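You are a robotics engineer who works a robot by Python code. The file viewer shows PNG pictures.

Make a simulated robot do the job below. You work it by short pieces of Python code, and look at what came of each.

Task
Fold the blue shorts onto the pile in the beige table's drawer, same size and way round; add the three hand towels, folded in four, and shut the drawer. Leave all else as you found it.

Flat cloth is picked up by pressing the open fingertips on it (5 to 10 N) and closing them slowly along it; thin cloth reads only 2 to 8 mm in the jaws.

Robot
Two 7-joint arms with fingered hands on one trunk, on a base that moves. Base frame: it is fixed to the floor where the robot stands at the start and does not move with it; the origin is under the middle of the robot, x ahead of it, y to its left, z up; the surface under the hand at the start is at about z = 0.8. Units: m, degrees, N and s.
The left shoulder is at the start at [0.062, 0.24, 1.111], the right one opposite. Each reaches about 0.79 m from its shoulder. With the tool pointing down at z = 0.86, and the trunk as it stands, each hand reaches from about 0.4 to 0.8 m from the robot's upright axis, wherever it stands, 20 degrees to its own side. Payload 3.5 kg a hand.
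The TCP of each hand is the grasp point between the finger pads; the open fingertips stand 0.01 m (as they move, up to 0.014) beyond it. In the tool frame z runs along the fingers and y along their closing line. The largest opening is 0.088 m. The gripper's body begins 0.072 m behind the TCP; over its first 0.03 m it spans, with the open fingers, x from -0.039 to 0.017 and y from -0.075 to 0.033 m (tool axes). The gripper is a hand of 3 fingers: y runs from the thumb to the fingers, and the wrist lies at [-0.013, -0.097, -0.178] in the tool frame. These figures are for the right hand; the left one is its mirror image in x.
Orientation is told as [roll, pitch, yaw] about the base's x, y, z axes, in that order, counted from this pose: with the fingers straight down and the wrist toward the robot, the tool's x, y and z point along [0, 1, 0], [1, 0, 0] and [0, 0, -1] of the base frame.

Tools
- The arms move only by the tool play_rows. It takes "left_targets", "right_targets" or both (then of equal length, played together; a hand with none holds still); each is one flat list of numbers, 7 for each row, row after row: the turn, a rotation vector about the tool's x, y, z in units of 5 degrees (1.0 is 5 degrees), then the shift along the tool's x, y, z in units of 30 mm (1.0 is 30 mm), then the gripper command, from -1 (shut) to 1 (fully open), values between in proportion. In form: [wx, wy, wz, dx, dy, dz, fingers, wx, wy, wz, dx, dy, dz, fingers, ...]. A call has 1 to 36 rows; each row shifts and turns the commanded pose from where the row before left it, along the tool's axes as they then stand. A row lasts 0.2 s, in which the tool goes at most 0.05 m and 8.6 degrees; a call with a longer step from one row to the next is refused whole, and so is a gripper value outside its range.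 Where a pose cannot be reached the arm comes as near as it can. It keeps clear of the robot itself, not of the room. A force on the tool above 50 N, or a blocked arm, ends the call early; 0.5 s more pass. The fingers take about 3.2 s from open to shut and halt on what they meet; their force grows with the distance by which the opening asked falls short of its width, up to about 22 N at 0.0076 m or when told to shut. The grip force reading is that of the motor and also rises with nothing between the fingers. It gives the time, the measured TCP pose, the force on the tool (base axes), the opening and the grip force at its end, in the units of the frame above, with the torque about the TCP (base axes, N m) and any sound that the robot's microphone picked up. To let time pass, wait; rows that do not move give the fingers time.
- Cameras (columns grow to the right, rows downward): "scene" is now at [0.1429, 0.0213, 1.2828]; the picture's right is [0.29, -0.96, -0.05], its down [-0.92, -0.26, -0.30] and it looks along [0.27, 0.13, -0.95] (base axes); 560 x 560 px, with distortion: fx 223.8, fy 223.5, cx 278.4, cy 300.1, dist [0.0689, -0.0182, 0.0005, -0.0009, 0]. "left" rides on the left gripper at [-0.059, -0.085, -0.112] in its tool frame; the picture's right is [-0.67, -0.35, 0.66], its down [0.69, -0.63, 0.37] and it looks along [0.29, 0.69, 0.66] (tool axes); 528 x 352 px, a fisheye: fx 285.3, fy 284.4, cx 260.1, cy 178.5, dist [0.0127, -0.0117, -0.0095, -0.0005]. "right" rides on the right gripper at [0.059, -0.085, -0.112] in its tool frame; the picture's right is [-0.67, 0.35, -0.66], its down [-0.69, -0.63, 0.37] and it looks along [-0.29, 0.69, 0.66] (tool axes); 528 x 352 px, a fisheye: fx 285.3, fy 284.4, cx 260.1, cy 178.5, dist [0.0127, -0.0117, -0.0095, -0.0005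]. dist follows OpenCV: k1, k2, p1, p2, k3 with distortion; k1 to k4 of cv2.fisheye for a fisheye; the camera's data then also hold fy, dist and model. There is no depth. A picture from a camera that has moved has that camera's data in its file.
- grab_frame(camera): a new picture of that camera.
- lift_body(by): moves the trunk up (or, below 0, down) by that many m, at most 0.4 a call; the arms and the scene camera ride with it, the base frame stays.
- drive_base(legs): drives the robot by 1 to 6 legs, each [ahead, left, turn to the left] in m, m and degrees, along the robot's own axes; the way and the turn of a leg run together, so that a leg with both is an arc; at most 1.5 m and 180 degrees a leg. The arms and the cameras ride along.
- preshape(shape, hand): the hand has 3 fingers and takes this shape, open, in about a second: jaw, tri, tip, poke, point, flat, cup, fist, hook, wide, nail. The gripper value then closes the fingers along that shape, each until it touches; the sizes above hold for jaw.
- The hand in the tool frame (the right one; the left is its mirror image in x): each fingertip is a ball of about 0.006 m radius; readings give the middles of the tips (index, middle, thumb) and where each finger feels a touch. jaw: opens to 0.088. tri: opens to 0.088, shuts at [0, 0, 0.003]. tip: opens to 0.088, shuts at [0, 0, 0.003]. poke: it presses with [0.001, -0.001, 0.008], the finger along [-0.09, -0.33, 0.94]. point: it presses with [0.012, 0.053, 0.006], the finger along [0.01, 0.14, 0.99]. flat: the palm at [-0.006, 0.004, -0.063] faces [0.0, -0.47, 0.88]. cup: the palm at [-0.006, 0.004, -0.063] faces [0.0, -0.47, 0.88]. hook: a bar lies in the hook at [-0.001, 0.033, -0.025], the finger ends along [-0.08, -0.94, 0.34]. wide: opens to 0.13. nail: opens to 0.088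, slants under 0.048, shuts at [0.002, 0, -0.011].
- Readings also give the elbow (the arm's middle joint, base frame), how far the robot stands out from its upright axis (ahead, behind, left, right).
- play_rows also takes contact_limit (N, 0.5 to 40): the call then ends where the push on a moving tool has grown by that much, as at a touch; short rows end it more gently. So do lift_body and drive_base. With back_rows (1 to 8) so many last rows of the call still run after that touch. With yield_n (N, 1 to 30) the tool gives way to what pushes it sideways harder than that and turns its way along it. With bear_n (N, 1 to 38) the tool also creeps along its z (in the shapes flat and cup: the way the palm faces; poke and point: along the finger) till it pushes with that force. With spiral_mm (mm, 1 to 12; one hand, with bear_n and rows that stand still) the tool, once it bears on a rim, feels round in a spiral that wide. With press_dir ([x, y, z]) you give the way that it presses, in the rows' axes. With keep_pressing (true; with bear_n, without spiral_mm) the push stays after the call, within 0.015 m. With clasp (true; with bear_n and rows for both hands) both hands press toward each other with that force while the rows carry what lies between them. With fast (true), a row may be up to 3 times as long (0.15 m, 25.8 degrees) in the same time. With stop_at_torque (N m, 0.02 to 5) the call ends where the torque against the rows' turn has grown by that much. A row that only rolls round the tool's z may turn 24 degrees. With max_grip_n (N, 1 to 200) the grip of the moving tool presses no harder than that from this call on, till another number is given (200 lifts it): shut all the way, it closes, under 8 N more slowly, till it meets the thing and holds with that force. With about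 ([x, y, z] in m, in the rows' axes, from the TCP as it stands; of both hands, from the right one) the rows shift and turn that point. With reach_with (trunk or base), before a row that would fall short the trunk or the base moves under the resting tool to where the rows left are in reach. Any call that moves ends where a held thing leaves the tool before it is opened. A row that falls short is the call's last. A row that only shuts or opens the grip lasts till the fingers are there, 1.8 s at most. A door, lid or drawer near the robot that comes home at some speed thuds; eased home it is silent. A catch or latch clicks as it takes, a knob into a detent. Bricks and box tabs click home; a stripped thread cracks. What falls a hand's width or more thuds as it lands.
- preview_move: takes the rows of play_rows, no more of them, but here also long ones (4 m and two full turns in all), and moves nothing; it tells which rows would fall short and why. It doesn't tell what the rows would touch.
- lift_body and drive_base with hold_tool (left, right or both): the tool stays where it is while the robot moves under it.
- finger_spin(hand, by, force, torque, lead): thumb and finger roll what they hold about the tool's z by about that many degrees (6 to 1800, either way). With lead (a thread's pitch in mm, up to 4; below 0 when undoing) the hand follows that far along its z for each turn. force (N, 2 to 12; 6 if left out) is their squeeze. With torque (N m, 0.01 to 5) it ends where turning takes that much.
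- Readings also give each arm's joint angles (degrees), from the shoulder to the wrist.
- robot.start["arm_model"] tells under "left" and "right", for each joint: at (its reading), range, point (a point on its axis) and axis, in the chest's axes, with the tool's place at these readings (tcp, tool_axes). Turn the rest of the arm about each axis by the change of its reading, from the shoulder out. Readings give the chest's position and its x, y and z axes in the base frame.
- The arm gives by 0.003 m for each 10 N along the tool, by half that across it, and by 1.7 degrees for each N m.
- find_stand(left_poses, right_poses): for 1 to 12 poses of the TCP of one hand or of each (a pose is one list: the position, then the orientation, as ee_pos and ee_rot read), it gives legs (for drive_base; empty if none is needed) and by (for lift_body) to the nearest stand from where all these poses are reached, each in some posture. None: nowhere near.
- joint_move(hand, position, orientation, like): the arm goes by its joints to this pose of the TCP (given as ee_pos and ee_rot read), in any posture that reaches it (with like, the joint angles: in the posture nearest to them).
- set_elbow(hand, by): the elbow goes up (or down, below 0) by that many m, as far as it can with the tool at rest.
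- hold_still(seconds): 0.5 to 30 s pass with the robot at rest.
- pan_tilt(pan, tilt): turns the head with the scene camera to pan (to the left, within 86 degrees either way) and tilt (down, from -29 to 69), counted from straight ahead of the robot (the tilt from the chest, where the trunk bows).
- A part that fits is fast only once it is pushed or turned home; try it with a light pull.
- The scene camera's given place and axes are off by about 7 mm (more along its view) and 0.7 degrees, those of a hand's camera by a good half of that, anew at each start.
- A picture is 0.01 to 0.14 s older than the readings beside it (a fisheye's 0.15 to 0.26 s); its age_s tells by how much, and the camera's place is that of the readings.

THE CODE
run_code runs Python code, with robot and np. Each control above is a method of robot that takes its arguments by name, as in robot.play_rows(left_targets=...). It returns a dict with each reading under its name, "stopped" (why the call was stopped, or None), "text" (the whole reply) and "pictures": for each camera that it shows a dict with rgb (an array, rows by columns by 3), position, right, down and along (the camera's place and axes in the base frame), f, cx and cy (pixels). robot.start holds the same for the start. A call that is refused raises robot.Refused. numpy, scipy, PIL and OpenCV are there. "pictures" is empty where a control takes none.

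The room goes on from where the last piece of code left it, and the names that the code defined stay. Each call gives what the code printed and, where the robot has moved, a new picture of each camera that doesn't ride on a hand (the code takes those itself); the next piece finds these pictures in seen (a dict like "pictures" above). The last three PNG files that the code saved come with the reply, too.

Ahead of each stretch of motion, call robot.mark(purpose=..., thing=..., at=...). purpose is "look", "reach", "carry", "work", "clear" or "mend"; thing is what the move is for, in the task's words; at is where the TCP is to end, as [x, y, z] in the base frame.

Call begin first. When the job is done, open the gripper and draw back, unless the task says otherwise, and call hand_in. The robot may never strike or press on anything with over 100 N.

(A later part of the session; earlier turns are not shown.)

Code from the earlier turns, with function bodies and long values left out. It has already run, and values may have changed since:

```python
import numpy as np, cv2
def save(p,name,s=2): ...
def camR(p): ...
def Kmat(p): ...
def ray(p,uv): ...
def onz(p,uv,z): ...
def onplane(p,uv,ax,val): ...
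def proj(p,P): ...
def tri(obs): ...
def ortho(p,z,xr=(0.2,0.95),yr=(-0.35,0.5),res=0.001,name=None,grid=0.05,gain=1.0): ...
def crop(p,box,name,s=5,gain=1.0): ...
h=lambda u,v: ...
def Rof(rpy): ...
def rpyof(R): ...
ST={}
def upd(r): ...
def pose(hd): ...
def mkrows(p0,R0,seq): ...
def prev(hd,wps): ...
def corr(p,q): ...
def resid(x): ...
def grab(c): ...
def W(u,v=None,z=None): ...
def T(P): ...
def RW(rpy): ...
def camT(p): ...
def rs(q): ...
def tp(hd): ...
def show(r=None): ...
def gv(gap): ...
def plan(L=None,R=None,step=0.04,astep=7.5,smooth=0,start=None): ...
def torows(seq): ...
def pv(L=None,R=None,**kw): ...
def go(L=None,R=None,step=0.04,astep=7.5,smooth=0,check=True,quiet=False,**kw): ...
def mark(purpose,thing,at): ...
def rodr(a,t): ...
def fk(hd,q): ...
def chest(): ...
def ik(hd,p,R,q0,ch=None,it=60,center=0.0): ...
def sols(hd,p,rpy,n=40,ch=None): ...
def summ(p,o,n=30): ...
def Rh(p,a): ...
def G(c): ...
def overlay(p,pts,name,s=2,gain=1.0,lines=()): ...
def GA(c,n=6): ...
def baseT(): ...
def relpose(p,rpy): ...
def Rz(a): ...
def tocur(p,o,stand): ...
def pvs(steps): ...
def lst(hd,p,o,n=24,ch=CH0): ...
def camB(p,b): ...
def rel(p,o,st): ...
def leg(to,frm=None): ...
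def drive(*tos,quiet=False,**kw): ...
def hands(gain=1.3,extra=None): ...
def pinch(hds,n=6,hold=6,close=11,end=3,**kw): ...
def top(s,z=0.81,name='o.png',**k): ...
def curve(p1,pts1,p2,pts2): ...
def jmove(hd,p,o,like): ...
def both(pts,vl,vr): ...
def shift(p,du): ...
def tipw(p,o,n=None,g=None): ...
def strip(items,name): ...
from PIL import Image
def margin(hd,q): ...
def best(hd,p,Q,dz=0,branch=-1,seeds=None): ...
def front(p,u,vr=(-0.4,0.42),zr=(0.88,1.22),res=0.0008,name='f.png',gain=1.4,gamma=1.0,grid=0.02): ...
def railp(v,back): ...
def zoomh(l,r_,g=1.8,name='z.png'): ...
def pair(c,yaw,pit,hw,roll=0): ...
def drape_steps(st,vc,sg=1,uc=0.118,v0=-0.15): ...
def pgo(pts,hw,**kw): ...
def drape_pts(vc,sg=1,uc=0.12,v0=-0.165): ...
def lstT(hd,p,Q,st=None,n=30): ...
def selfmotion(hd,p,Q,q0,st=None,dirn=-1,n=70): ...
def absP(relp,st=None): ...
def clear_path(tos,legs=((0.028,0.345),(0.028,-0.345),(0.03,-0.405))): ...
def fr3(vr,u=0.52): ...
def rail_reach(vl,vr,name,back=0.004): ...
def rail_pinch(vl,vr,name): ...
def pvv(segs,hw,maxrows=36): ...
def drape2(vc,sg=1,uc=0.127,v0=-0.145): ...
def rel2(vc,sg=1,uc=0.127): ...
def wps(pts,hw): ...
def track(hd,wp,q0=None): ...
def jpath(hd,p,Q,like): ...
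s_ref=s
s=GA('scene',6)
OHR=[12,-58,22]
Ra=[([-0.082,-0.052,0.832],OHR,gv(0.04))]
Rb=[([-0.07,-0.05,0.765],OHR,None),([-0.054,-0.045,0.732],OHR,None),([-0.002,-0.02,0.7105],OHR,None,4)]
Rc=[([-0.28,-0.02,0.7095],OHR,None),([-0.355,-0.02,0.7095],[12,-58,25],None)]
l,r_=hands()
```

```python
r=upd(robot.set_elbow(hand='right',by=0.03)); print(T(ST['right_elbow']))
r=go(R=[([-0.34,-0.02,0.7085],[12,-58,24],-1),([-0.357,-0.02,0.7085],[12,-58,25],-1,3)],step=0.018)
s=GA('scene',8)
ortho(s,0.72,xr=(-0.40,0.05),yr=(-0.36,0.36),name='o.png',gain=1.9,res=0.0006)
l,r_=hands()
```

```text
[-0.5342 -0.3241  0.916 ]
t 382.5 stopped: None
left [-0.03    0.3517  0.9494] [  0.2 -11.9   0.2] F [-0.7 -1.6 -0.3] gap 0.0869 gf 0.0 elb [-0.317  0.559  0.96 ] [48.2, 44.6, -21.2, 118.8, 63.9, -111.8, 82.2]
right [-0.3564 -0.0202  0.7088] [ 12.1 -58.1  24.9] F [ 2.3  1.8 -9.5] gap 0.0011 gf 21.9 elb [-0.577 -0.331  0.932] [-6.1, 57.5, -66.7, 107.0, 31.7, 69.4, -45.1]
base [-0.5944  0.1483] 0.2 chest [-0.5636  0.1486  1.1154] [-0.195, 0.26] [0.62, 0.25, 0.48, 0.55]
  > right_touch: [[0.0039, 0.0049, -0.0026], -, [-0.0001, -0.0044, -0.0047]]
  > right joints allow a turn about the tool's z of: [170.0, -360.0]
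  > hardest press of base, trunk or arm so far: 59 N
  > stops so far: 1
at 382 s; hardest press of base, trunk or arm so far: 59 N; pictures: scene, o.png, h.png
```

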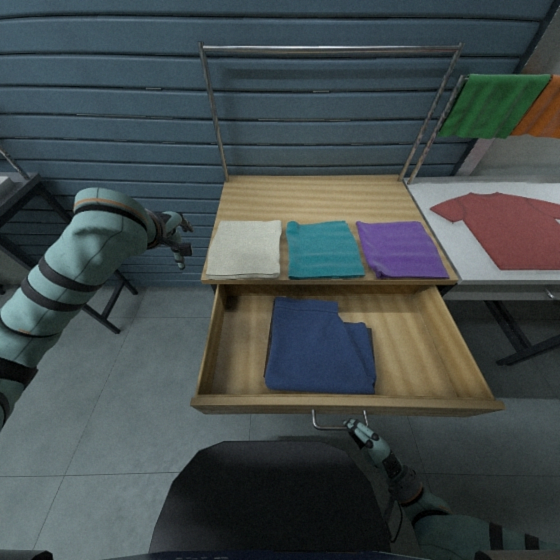

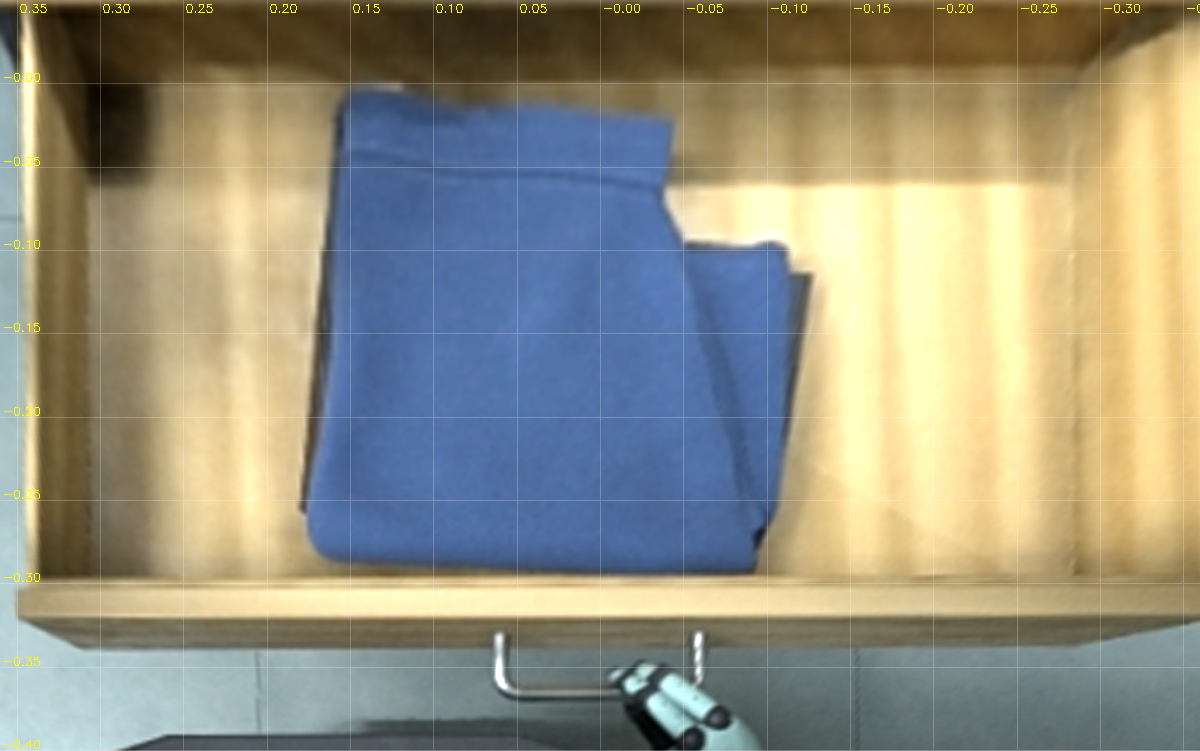

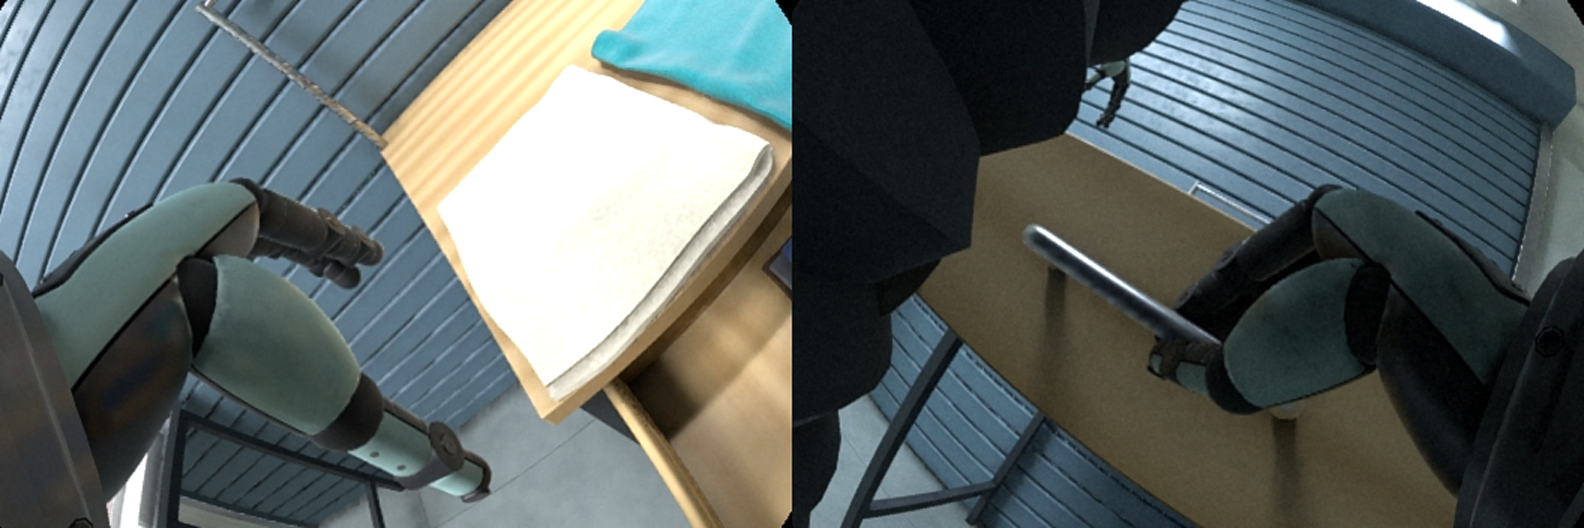

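```python
ortho(s_ref,0.813,xr=(-0.03,0.29),yr=(-0.39,0.39),name='o1.png',gain=1.3,res=0.0005)
ortho(s,0.813,xr=(-0.03,0.29),yr=(-0.39,0.39),name='o2.png',gain=1.3,res=0.0005)
Image.fromarray(np.concatenate([np.array(Image.open('o1.png')),np.array(Image.open('o2.png'))],0)).save('o.png')
Rrel=[(None,None,gv(0.04),7),([-0.385,-0.037,0.729],None,None,2),([-0.379,-0.07,0.765],None,None),([-0.367,-0.09,0.815],[10,-50,25],None),([-0.28,-0.08,0.87],[5,-32,18],1),([-0.13,0.0,0.92],[0,-15,8],None),([-0.03,0.07,0.92],[0,-8,0],None)]
print(pv(R=Rrel)); print(track('right',Rrel)[::3])
P0=[0,0,0]
for st in[(-0.565,0.185,0),(-0.56,0.21,0)]:
    steps=[(st,([0.129,0.345,0.90],P0),([0.129,0.17,0.90],P0)),(st,([0.129,0.345,0.808],P0),([0.129,0.17,0.808],P0)),(st,([0.129,0.345,0.92],P0),([0.129,0.17,0.92],P0)),
       (st,([0.03,0.14,0.91],[0,-25,0]),([0.03,-0.035,0.91],[0,-25,0])),(st,([-0.10,0.14,0.745],[0,-30,0]),([-0.10,-0.035,0.745],[0,-30,0])),(st,([-0.17,0.14,0.76],[0,-30,0]),([-0.17,-0.035,0.76],[0,-30,0]))]
    o=[]
    for _,a,b in steps:
        for hd,(p,rp) in(('left',a),('right',b)):
            M=Rz(-st[2]); bb=best(hd,M@(np.array(p)-[st[0],st[1],0]),M@Rof(rp)); o.append(None if bb[1] is None else (round(bb[0]),round(bb[1][3])))
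    print(st,o)
```

```text
25 rows; right hand would fall short: row 15, 16, 17, 18, 19, 20, 21, 22, 23, 24, 25 (row 15: joint 4 at its end (1 is at the shoulder); short by 0.029 m and 6.0 degrees; another posture of the arm reaches the last pose; with reach_with the robot looks for a place from which the rows are in reach)
[[  -6   57  -67  106   32   69  -44   93    0]
 [  -6   57  -67  106   32   69  -44   93    0]
 [  -6   57  -67  106   32   69  -44   93    0]
 [ -11   67  -66  114   30   74  -46   98    0]
 [ -15   87  -61  133   46   69  -50  107    0]
 [ -40   51   -2  141   25   -1   16   99   31]
 [  -9   34    0  141   49  -56   25   87   59]
 [  20   -8    0  141   38 -118   33   82   13]
 [  33  -12   -3  127   28 -122   41   85    0]
 [  45  -12   -2  108   20 -119   48   88    0]]
(-0.565, 0.185, 0) [(67, 69), (46, 53), (60, 62), (39, 43), (68, 70), (47, 54), (47, 93), (29, 115), (38, 97), (24, 120), (36, 107), (12, 132)]
(-0.56, 0.21, 0) [(65, 70), (51, 60), (60, 63), (45, 51), (66, 70), (52, 60), (43, 89), (28, 116), (33, 92), (24, 120), (31, 103), (12, 132)]
at 382 s; hardest press of base, trunk or arm so far: 59 N; pictures: scene, o1.png, o2.png, o.png
```

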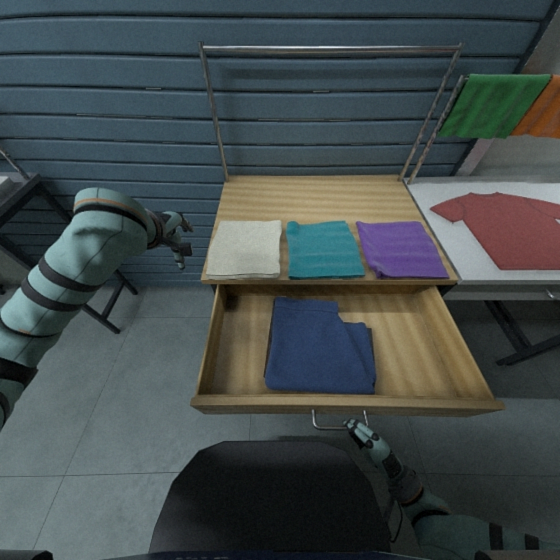

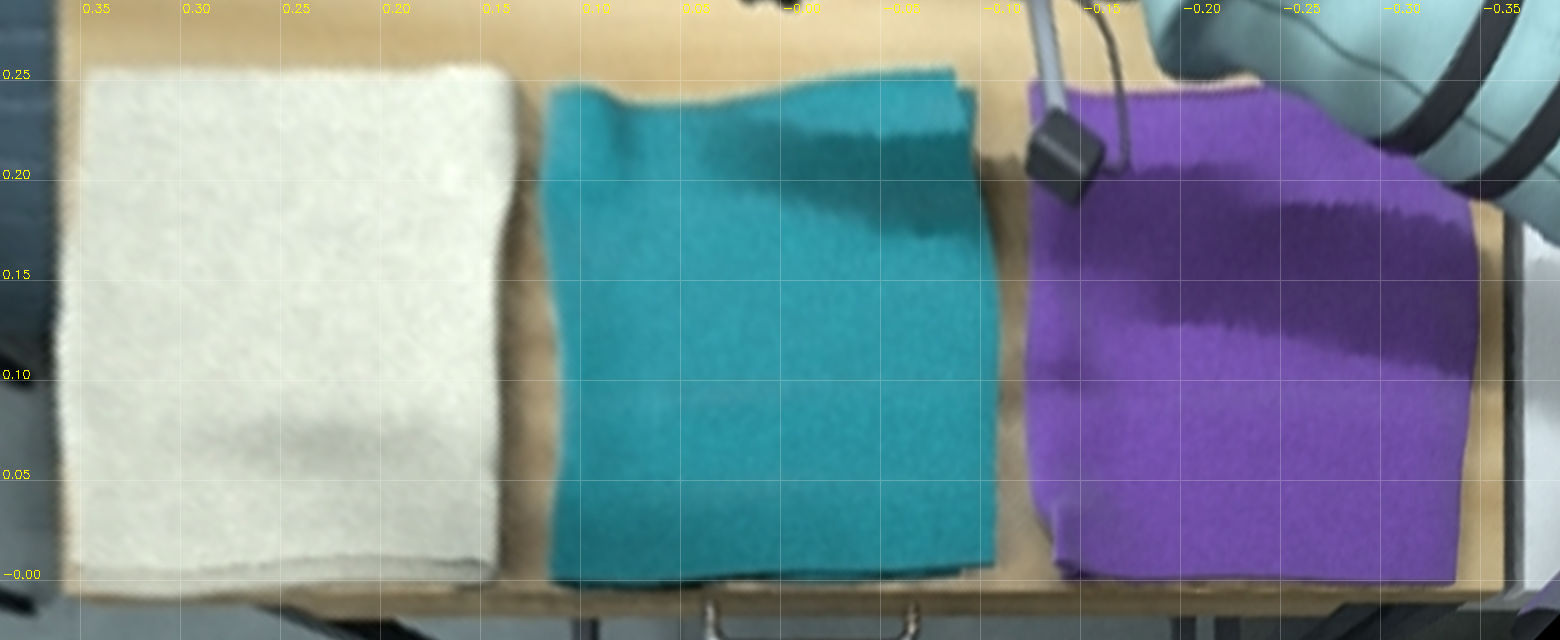

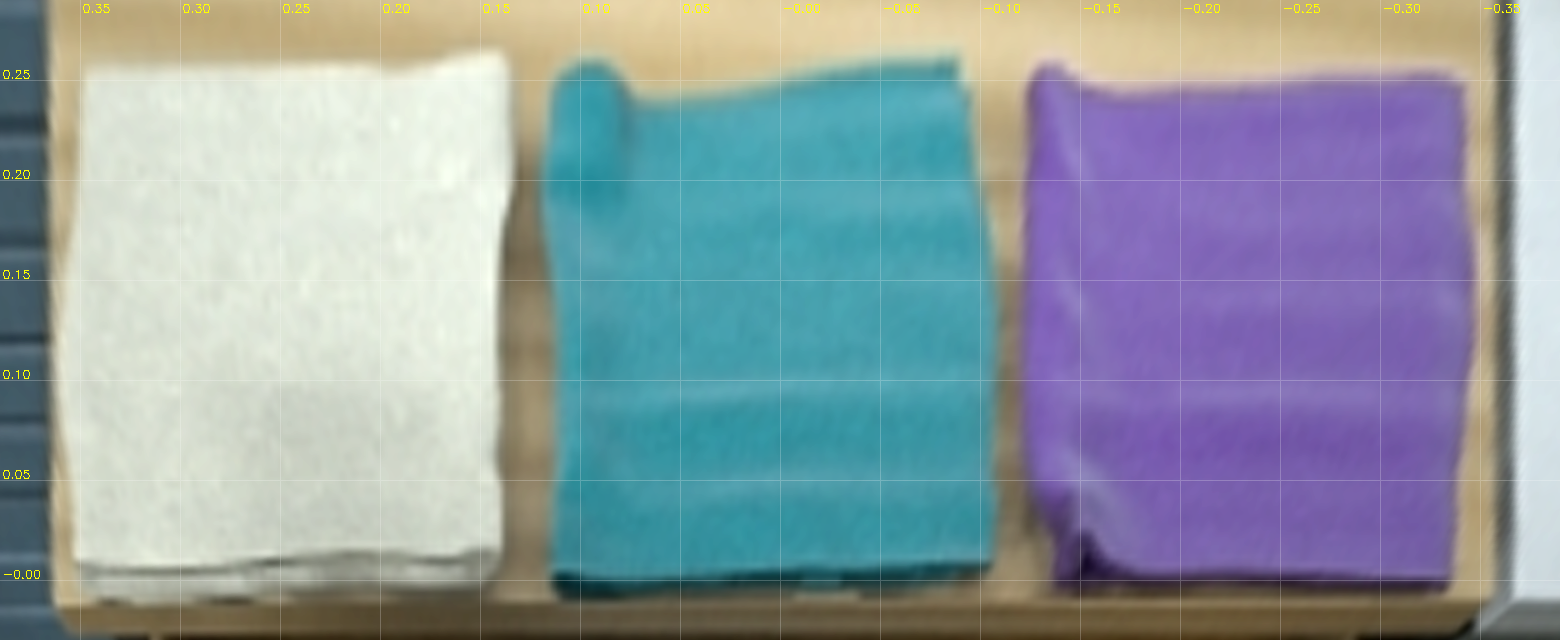

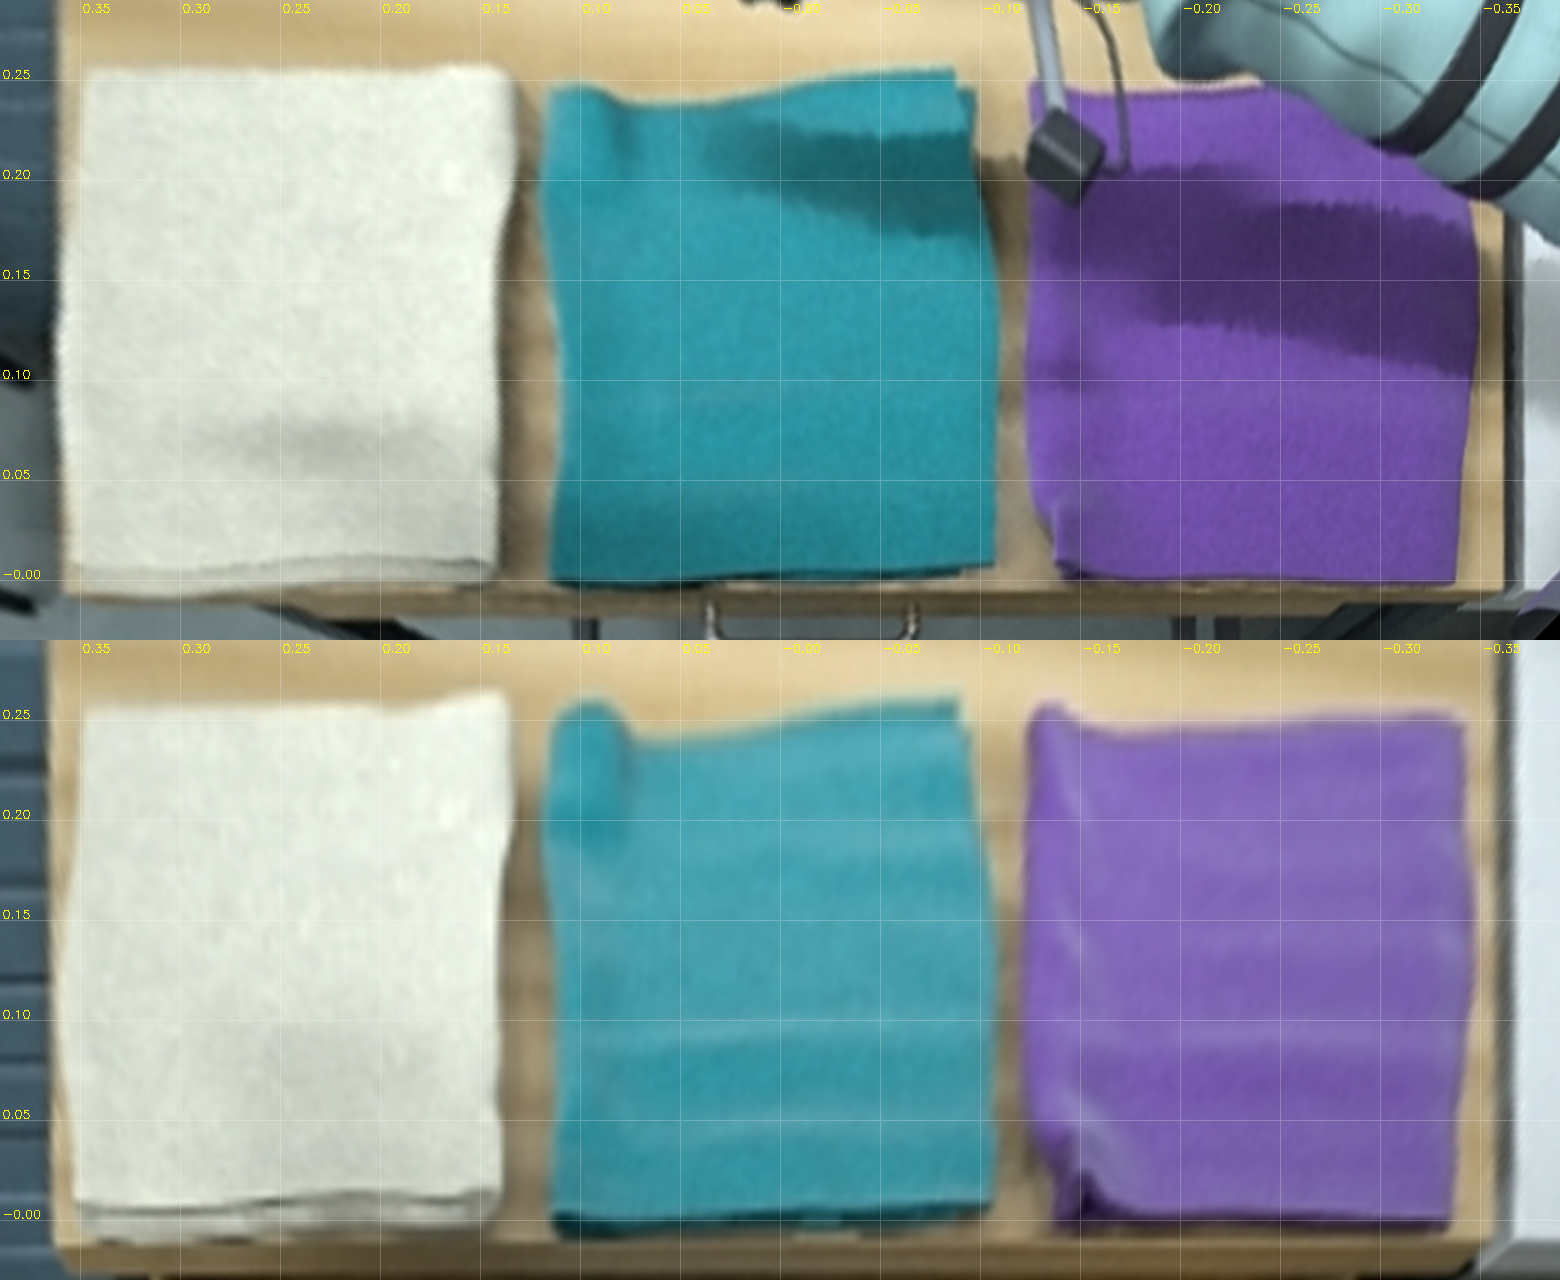

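```python
for v3,z3 in((-0.13,0.812),(-0.15,0.815)):
    Rrel=[(None,None,gv(0.04),3),([-0.383,-0.037,0.729],None,None,2),([-0.378,-0.08,0.765],None,None),([-0.367,v3,z3],[10,-52,27],None),([-0.25,v3+0.02,0.822],[6,-45,22],gv(0.06)),([-0.14,-0.03,0.87],[2,-25,12],1),([-0.03,0.10,0.93],[0,-10,0],None)]
    print(pv(R=Rrel,smooth=1)); print(track('right',Rrel)[::3])
```

```text
21 rows; every row is in reach
[[  -6   57  -67  106   32   69  -44   93    0]
 [  -8   60  -67  109   31   71  -45   94    0]
 [ -12   73  -64  117   30   77  -44  101    0]
 [ -15   91  -61  126   37   78  -42  109    0]
 [  -4   90  -56  133   67   60  -47  109    0]
 [  14   86  -54  141  118   52  -80  106    0]
 [  33   68  -47  140  161   74 -125  100    0]
 [ 126   46 -144  132  161   76  -49  127   26]
 [ 128   41 -144  123  161   66  -36  127   88]]
22 rows; every row is in reach
[[  -6   57  -67  106   32   69  -44   93    0]
 [  -8   60  -67  109   31   71  -45   94    0]
 [ -12   73  -64  117   30   77  -44  101    0]
 [ -15   94  -61  124   35   82  -40  111    0]
 [  -4   93  -56  131   63   63  -42  110    0]
 [  10   89  -53  139  108   50  -69  108    0]
 [  15   65  -32  141  161   62 -130   97    2]
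 [ 126   49 -144  135  161   77  -53  127    5]
 [ 128   42 -144  127  161   71  -41  127   68]]
at 382 s; hardest press of base, trunk or arm so far: 59 N; pictures: scene
```

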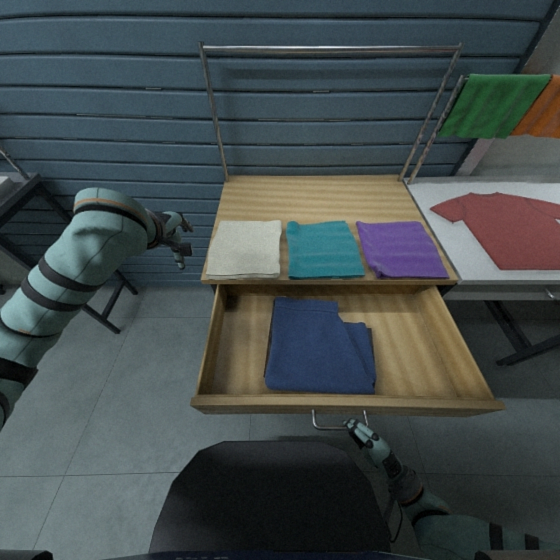

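```python
Rrel=[(None,None,gv(0.04),3),([-0.383,-0.037,0.729],None,None,2),([-0.378,-0.08,0.765],None,None),([-0.367,-0.13,0.812],[10,-52,27],None),([-0.26,-0.125,0.825],[6,-48,27],gv(0.06)),([-0.15,-0.10,0.88],[2,-40,27],1)]
print(pv(R=Rrel,smooth=1)); print(track('right',Rrel)[::3])
mark('clear','drawer handle',[-0.15,-0.10,0.88])
r=go(R=Rrel[:1],check=False,quiet=True)
r=go(R=Rrel[1:],smooth=1,step=0.035)
q1=jpath('right',[0.0,0.13,0.93],Rof([0,-8,0]),[60,25,-45,90,50,-90,85])
```

```text
16 rows; every row is in reach
[[ -6  57 -67 106  32  69 -44  93   0]
 [ -8  60 -67 109  31  71 -45  94   0]
 [-12  73 -64 117  30  77 -44 101   0]
 [-15  91 -61 126  37  78 -42 109   0]
 [ -4  93 -57 129  56  64 -39 110   0]
 [  7  94 -52 133  81  48 -43 110   0]
 [ 22  93 -51 133 116  35 -59 111   0]]
t 388.1 stopped: None
left [-0.0301  0.3516  0.9495] [  0.2 -11.9   0.2] F [-0.4  0.6 -0.8] gap 0.0869 gf 0.1 elb [-0.317  0.559  0.96 ] [48.2, 44.5, -21.2, 118.8, 63.9, -111.8, 82.2]
right [-0.1524 -0.0993  0.8857] [  1.9 -39.9  27.2] F [-3.5 -1.3 -1.3] gap 0.0825 gf 0.1 elb [-0.47  -0.389  1.114] [20.2, 94.4, -47.9, 135.3, 117.1, 35.3, -60.3]
base [-0.5944  0.1483] 0.2 chest [-0.5639  0.1485  1.1154] [-0.194, 0.26] [0.62, 0.25, 0.48, 0.61]
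  > right joints allow a turn about the tool's z of: [40.0, -20.0]
  > hardest press of base, trunk or arm so far: 59 N
  > stops so far: 1
[  68.   22.  -42.   95.   57. -115.   96.] 6.151586536161477e-05
[-0.157 -0.098  0.889] [  2. -40.  27.] elb [-0.471 -0.388  1.114]
[-0.154 -0.035  0.893] [ 12. -41.  34.] elb [-0.449 -0.382  1.073]
[-0.154  0.013  0.887] [ 18. -37.  42.] elb [-0.42  -0.366  1.037]
[-0.147  0.047  0.875] [ 20. -29.  46.] elb [-0.387 -0.342  1.008]
[-0.128  0.071  0.862] [ 20. -19.  47.] elb [-0.352 -0.31   0.986]
[-0.099  0.089  0.857] [17. -9. 42.] elb [-0.317 -0.27   0.973]
[-0.064  0.104  0.864] [11. -3. 31.] elb [-0.285 -0.225  0.969]
[-0.028  0.117  0.888] [ 5. -2. 16.] elb [-0.259 -0.174  0.974]
[-0.    0.13  0.93] [ 0. -8.  0.] elb [-0.24  -0.121  0.985]
at 388 s; hardest press of base, trunk or arm so far: 59 N; pictures: scene
```

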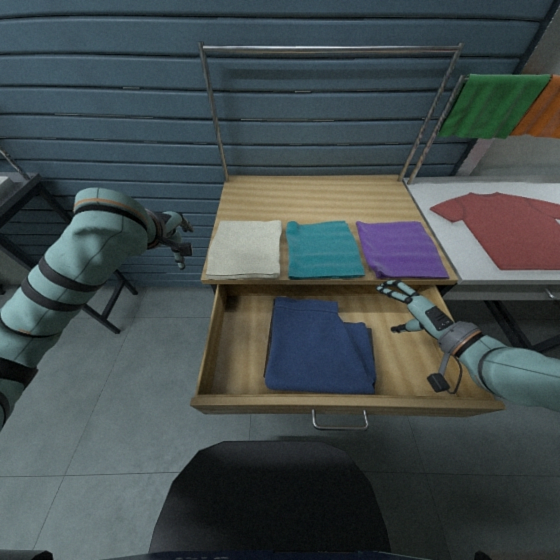

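```python
mark('reach','cream hand towel',[0.128,0.164,0.826])
r=jmove('right',[0.0,0.12,0.93],[0,-8,0],q1)
r=drive([-0.562,0.195,0],quiet=True); print(baseT())
P0=[0,0,0]; vl,vr=0.337,0.164; uc=0.128
L1=[([0.09,vl+0.01,0.89],[0,-3,0],1),([uc,vl,0.85],P0,1)]; R1=[([0.09,vr,0.89],[0,-3,0],1),([uc,vr,0.85],P0,1)]
print(pv(L1,R1,smooth=1))
r=go(L=L1,R=R1,smooth=1)
l=GA('left',4); r_=GA('right',4); hands()
ims=[ortho(p,0.813,xr=(-0.03,0.29),yr=(0.09,0.40),name='o.png',gain=0.85,res=0.0005) is None or np.array(Image.open('o.png')) for p in(l,r_)]
Image.fromarray(np.concatenate(ims,1)).save('o.png')
```

```text
t 391.6 stopped: None
left [-0.0303  0.3528  0.9494] [  0.1 -11.9   0.3] F [-0.5 -1.  -1. ] gap 0.0869 gf 0.1 elb [-0.317  0.559  0.96 ] [48.1, 44.5, -21.1, 119.0, 63.9, -111.9, 82.2]
right [-0.0004  0.1197  0.9293] [ 0.2 -7.9  0.1] F [-3.5 -1.2 -0.1] gap 0.0825 gf 0.0 elb [-0.243 -0.128  0.977] [66.4, 22.9, -39.3, 97.8, 57.5, -117.1, 95.6]
base [-0.5944  0.1483] 0.2 chest [-0.5633  0.1497  1.1159] [-0.194, 0.26] [0.65, 0.25, 0.48, 0.34]
  > hardest press of base, trunk or arm so far: 59 N
  > stops so far: 1
[-0.5619  0.1947  0.1   ]
5 rows; every row is in reach
t 395.2 stopped: None
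left [0.129  0.3353 0.8501] [0.  0.  0.2] F [-0.8  0.5 -0.3] gap 0.0869 gf 0.1 elb [-0.214  0.495  0.981] [65.3, 26.6, -32.2, 68.4, 53.1, -87.6, 62.1]
right [0.1288 0.1643 0.85  ] [ 0.1 -0.2 -0.2] F [-2.6 -0.9  0.3] gap 0.0825 gf 0.1 elb [-0.195 -0.03   1.009] [75.6, 15.4, -42.7, 56.1, 51.0, -84.5, 71.3]
base [-0.562   0.1945] 0.1 chest [-0.5309  0.1953  1.1159] [-0.195, 0.26] [0.75, 0.26, 0.38, 0.31]
  > left joints allow a turn about the tool's z of: [70.0, -60.0]
  > right joints allow a turn about the tool's z of: [40.0, -60.0]
  > hardest press of base, trunk or arm so far: 59 N
  > stops so far: 1
at 395 s; hardest press of base, trunk or arm so far: 59 N; pictures: scene, h.png, o.png
```

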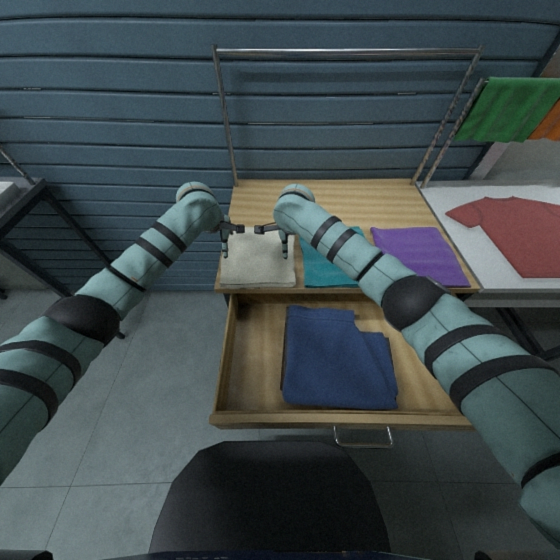

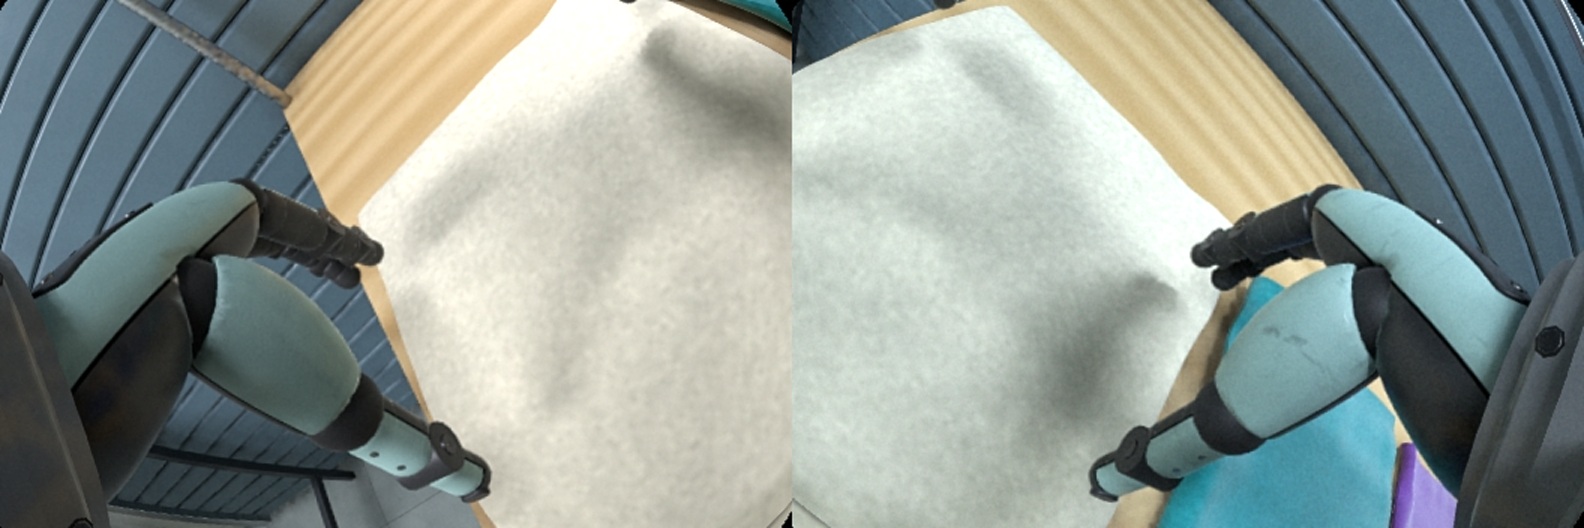

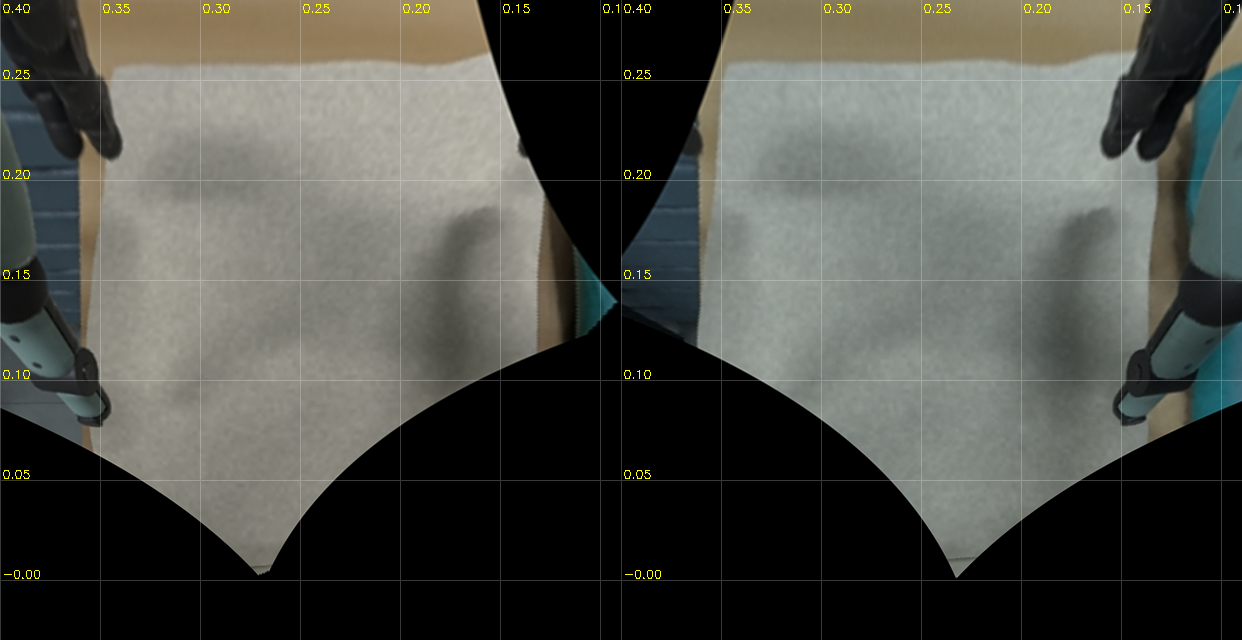

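```python
vl,vr=0.331,0.159; uc=0.129
r=go(L=[([uc,vl,0.823],P0,1)],R=[([uc,vr,0.823],P0,1)],step=0.012,quiet=True)
r=pinch(['left','right'],n=8,hold=4,close=16,end=3)
l,r_=hands()
```

```text
t 407.5 stopped: None
left [0.1278 0.3298 0.8131] [-0.1 -0.3 -0.4] F [ 0.2 -1.5  7.5] gap 0.0126 gf 21.8 elb [-0.22   0.487  0.968] [63.4, 24.7, -34.1, 64.5, 48.8, -80.4, 59.6]
right [0.1282 0.1592 0.8144] [ 0.  -0.1  0.4] F [-1.2  0.2  7.4] gap 0.0133 gf 22.4 elb [-0.201 -0.028  0.996] [73.5, 14.2, -44.1, 52.0, 47.8, -77.7, 68.1]
base [-0.562   0.1945] 0.1 chest [-0.5337  0.1951  1.116 ] [-0.195, 0.26] [0.73, 0.26, 0.37, 0.31]
  > left_mean force: [-0.59, -0.45, 7.17]
  > right_mean force: [-2.59, -0.46, 7.16]
  > left joints allow a turn about the tool's z of: [60.0, -60.0]
  > right joints allow a turn about the tool's z of: [30.0, -50.0]
  > hardest press of base, trunk or arm so far: 59 N
  > stops so far: 1
at 408 s; hardest press of base, trunk or arm so far: 59 N; pictures: scene, h.png
```

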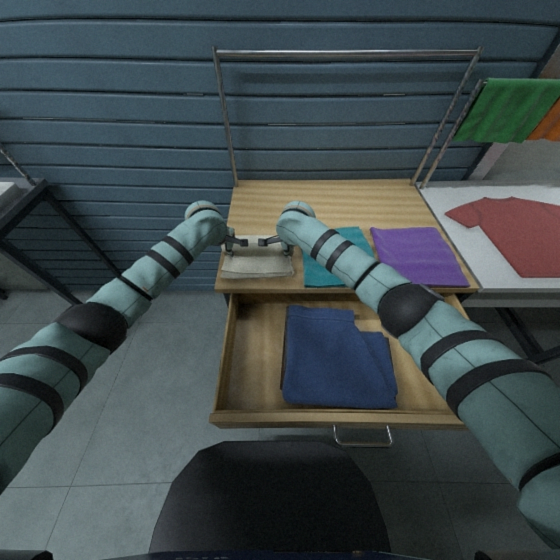

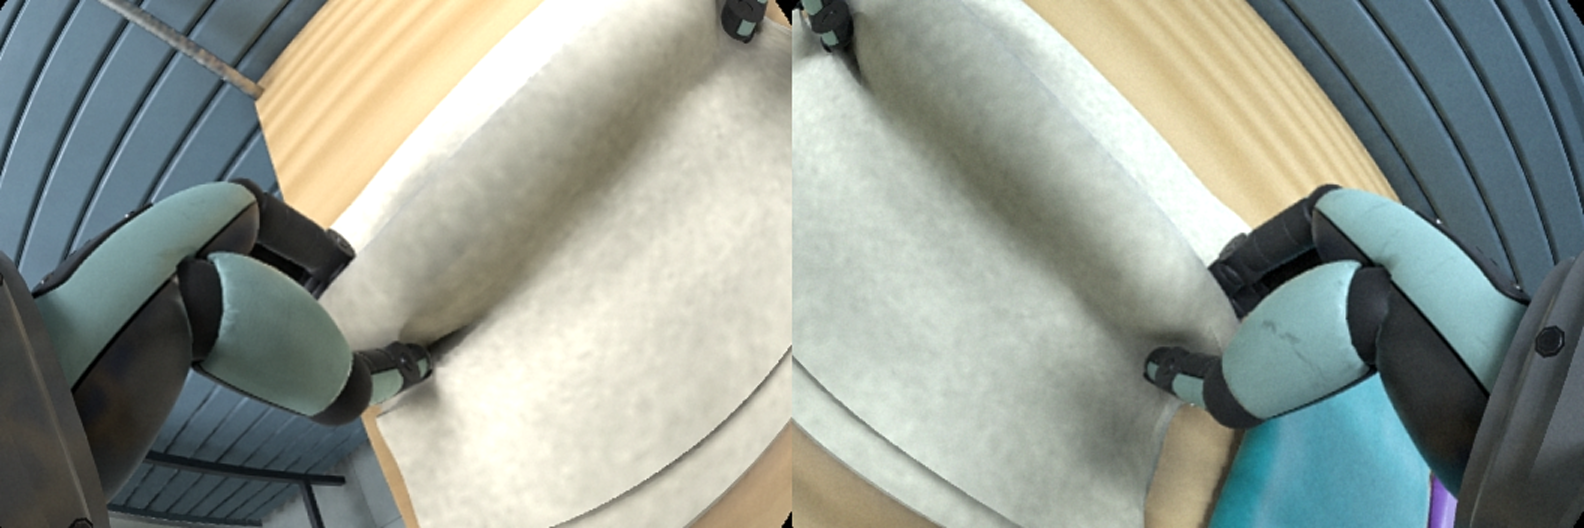

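```python
mark('work','cream hand towel',[-0.10,0.14,0.75])
hw=0.086
r=pgo([((0.129,0.245,0.87),0,0,-1),((0.11,0.235,0.925),0,-6,-1)],hw,step=0.018,smooth=1)
l,r_=hands(); s=GA('scene',3); crop(s,(190,180,330,310),'c.png',7,1.5)
```

```text
t 409.7 stopped: None
left [0.1108 0.3215 0.9199] [ 0.2 -5.7  0.2] F [-1.5 -2.9 -1.1] gap 0.007 gf 21.9 elb [-0.215  0.503  0.984] [65.2, 28.1, -28.7, 82.7, 54.2, -99.8, 70.4]
right [0.1104 0.1489 0.9203] [-0.  -5.4 -0. ] F [-4.3 -0.8  0.2] gap 0.0089 gf 21.8 elb [-0.196 -0.063  1.006] [73.2, 20.9, -37.3, 74.8, 53.1, -98.9, 77.9]
base [-0.562   0.1945] 0.1 chest [-0.5308  0.1952  1.1158] [-0.195, 0.26] [0.71, 0.26, 0.38, 0.33]
  > left joints allow a turn about the tool's z of: [90.0, -90.0]
  > right joints allow a turn about the tool's z of: [70.0, -90.0]
  > hardest press of base, trunk or arm so far: 59 N
  > stops so far: 1
at 411 s; hardest press of base, trunk or arm so far: 59 N; pictures: scene, h.png, c.png
```

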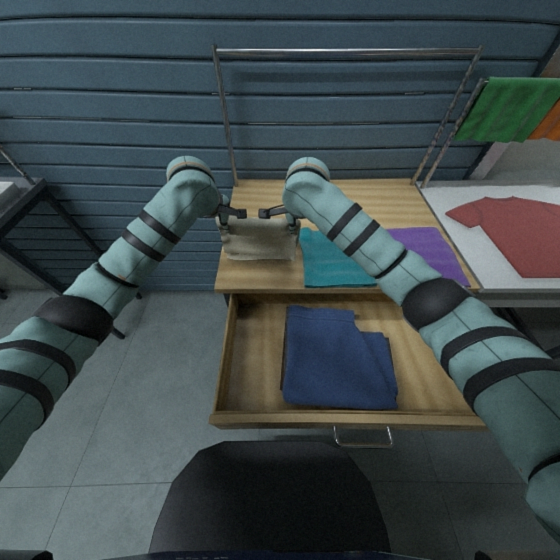

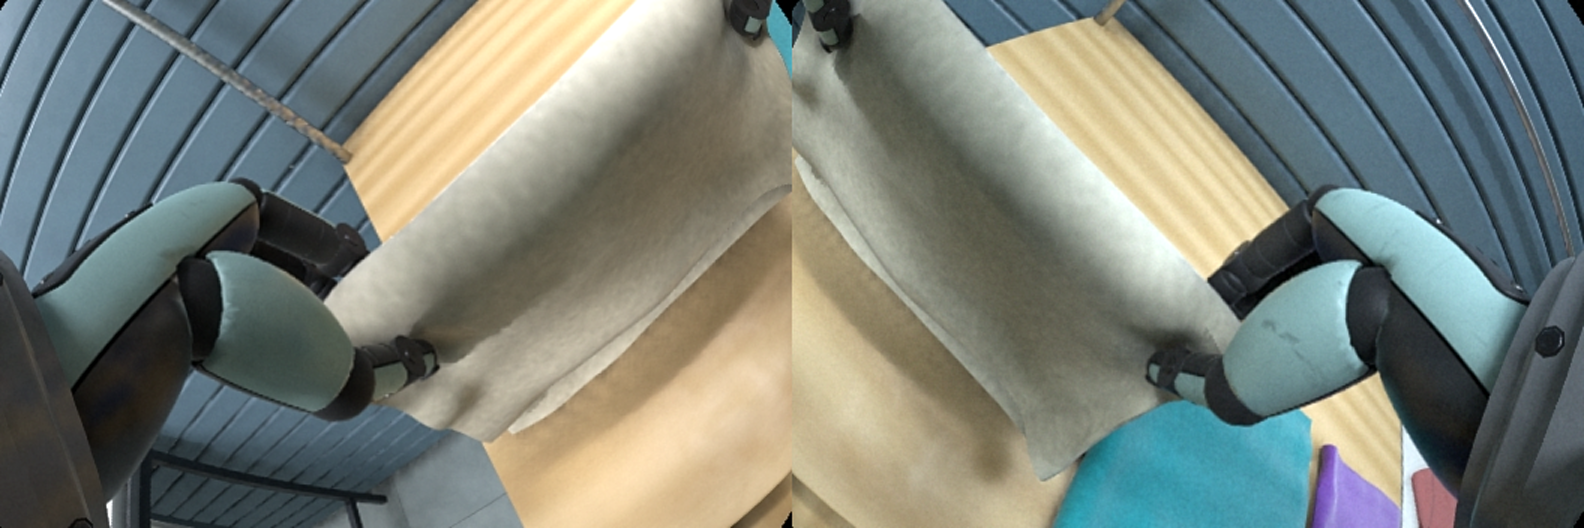

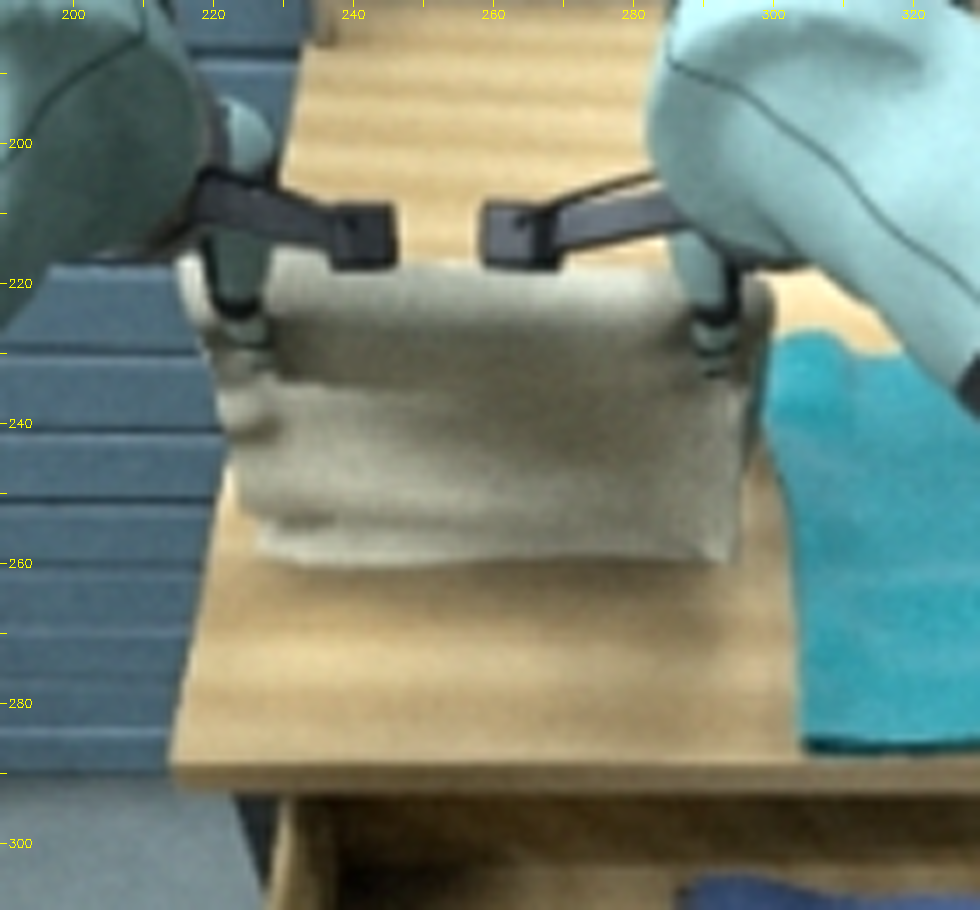

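```python
l=GA('left',4); r_=GA('right',4)
print(tri([(r_,(166,320)),(s,(293.5,260))]))
print(tri([(l,(325,294)),(s,(224,252.5))]))
print(tri([(l,(340,289)),(s,(226.5,258))]))
print('ridge',[onplane(p,[uv],0,0.105)[0] for p,uv in((l,(330,95)),(s,(255,218)))])
crop(l,(230,200,400,330),'c.png',6,1.3); crop(r_,(110,220,290,340),'c2.png',6,1.3)
```

```text
(array([0.0649, 0.1428, 0.8479]), [0.0006, 0.0006])
(array([0.0977, 0.3438, 0.843 ]), [0.0012, 0.0012])
(array([0.1077, 0.3439, 0.8112]), [0.0011, 0.0011])
ridge [array([0.105 , 0.2524, 0.9558]), array([0.105 , 0.2457, 0.9542])]
at 413 s; hardest press of base, trunk or arm so far: 59 N; pictures: c.png, c2.png
```

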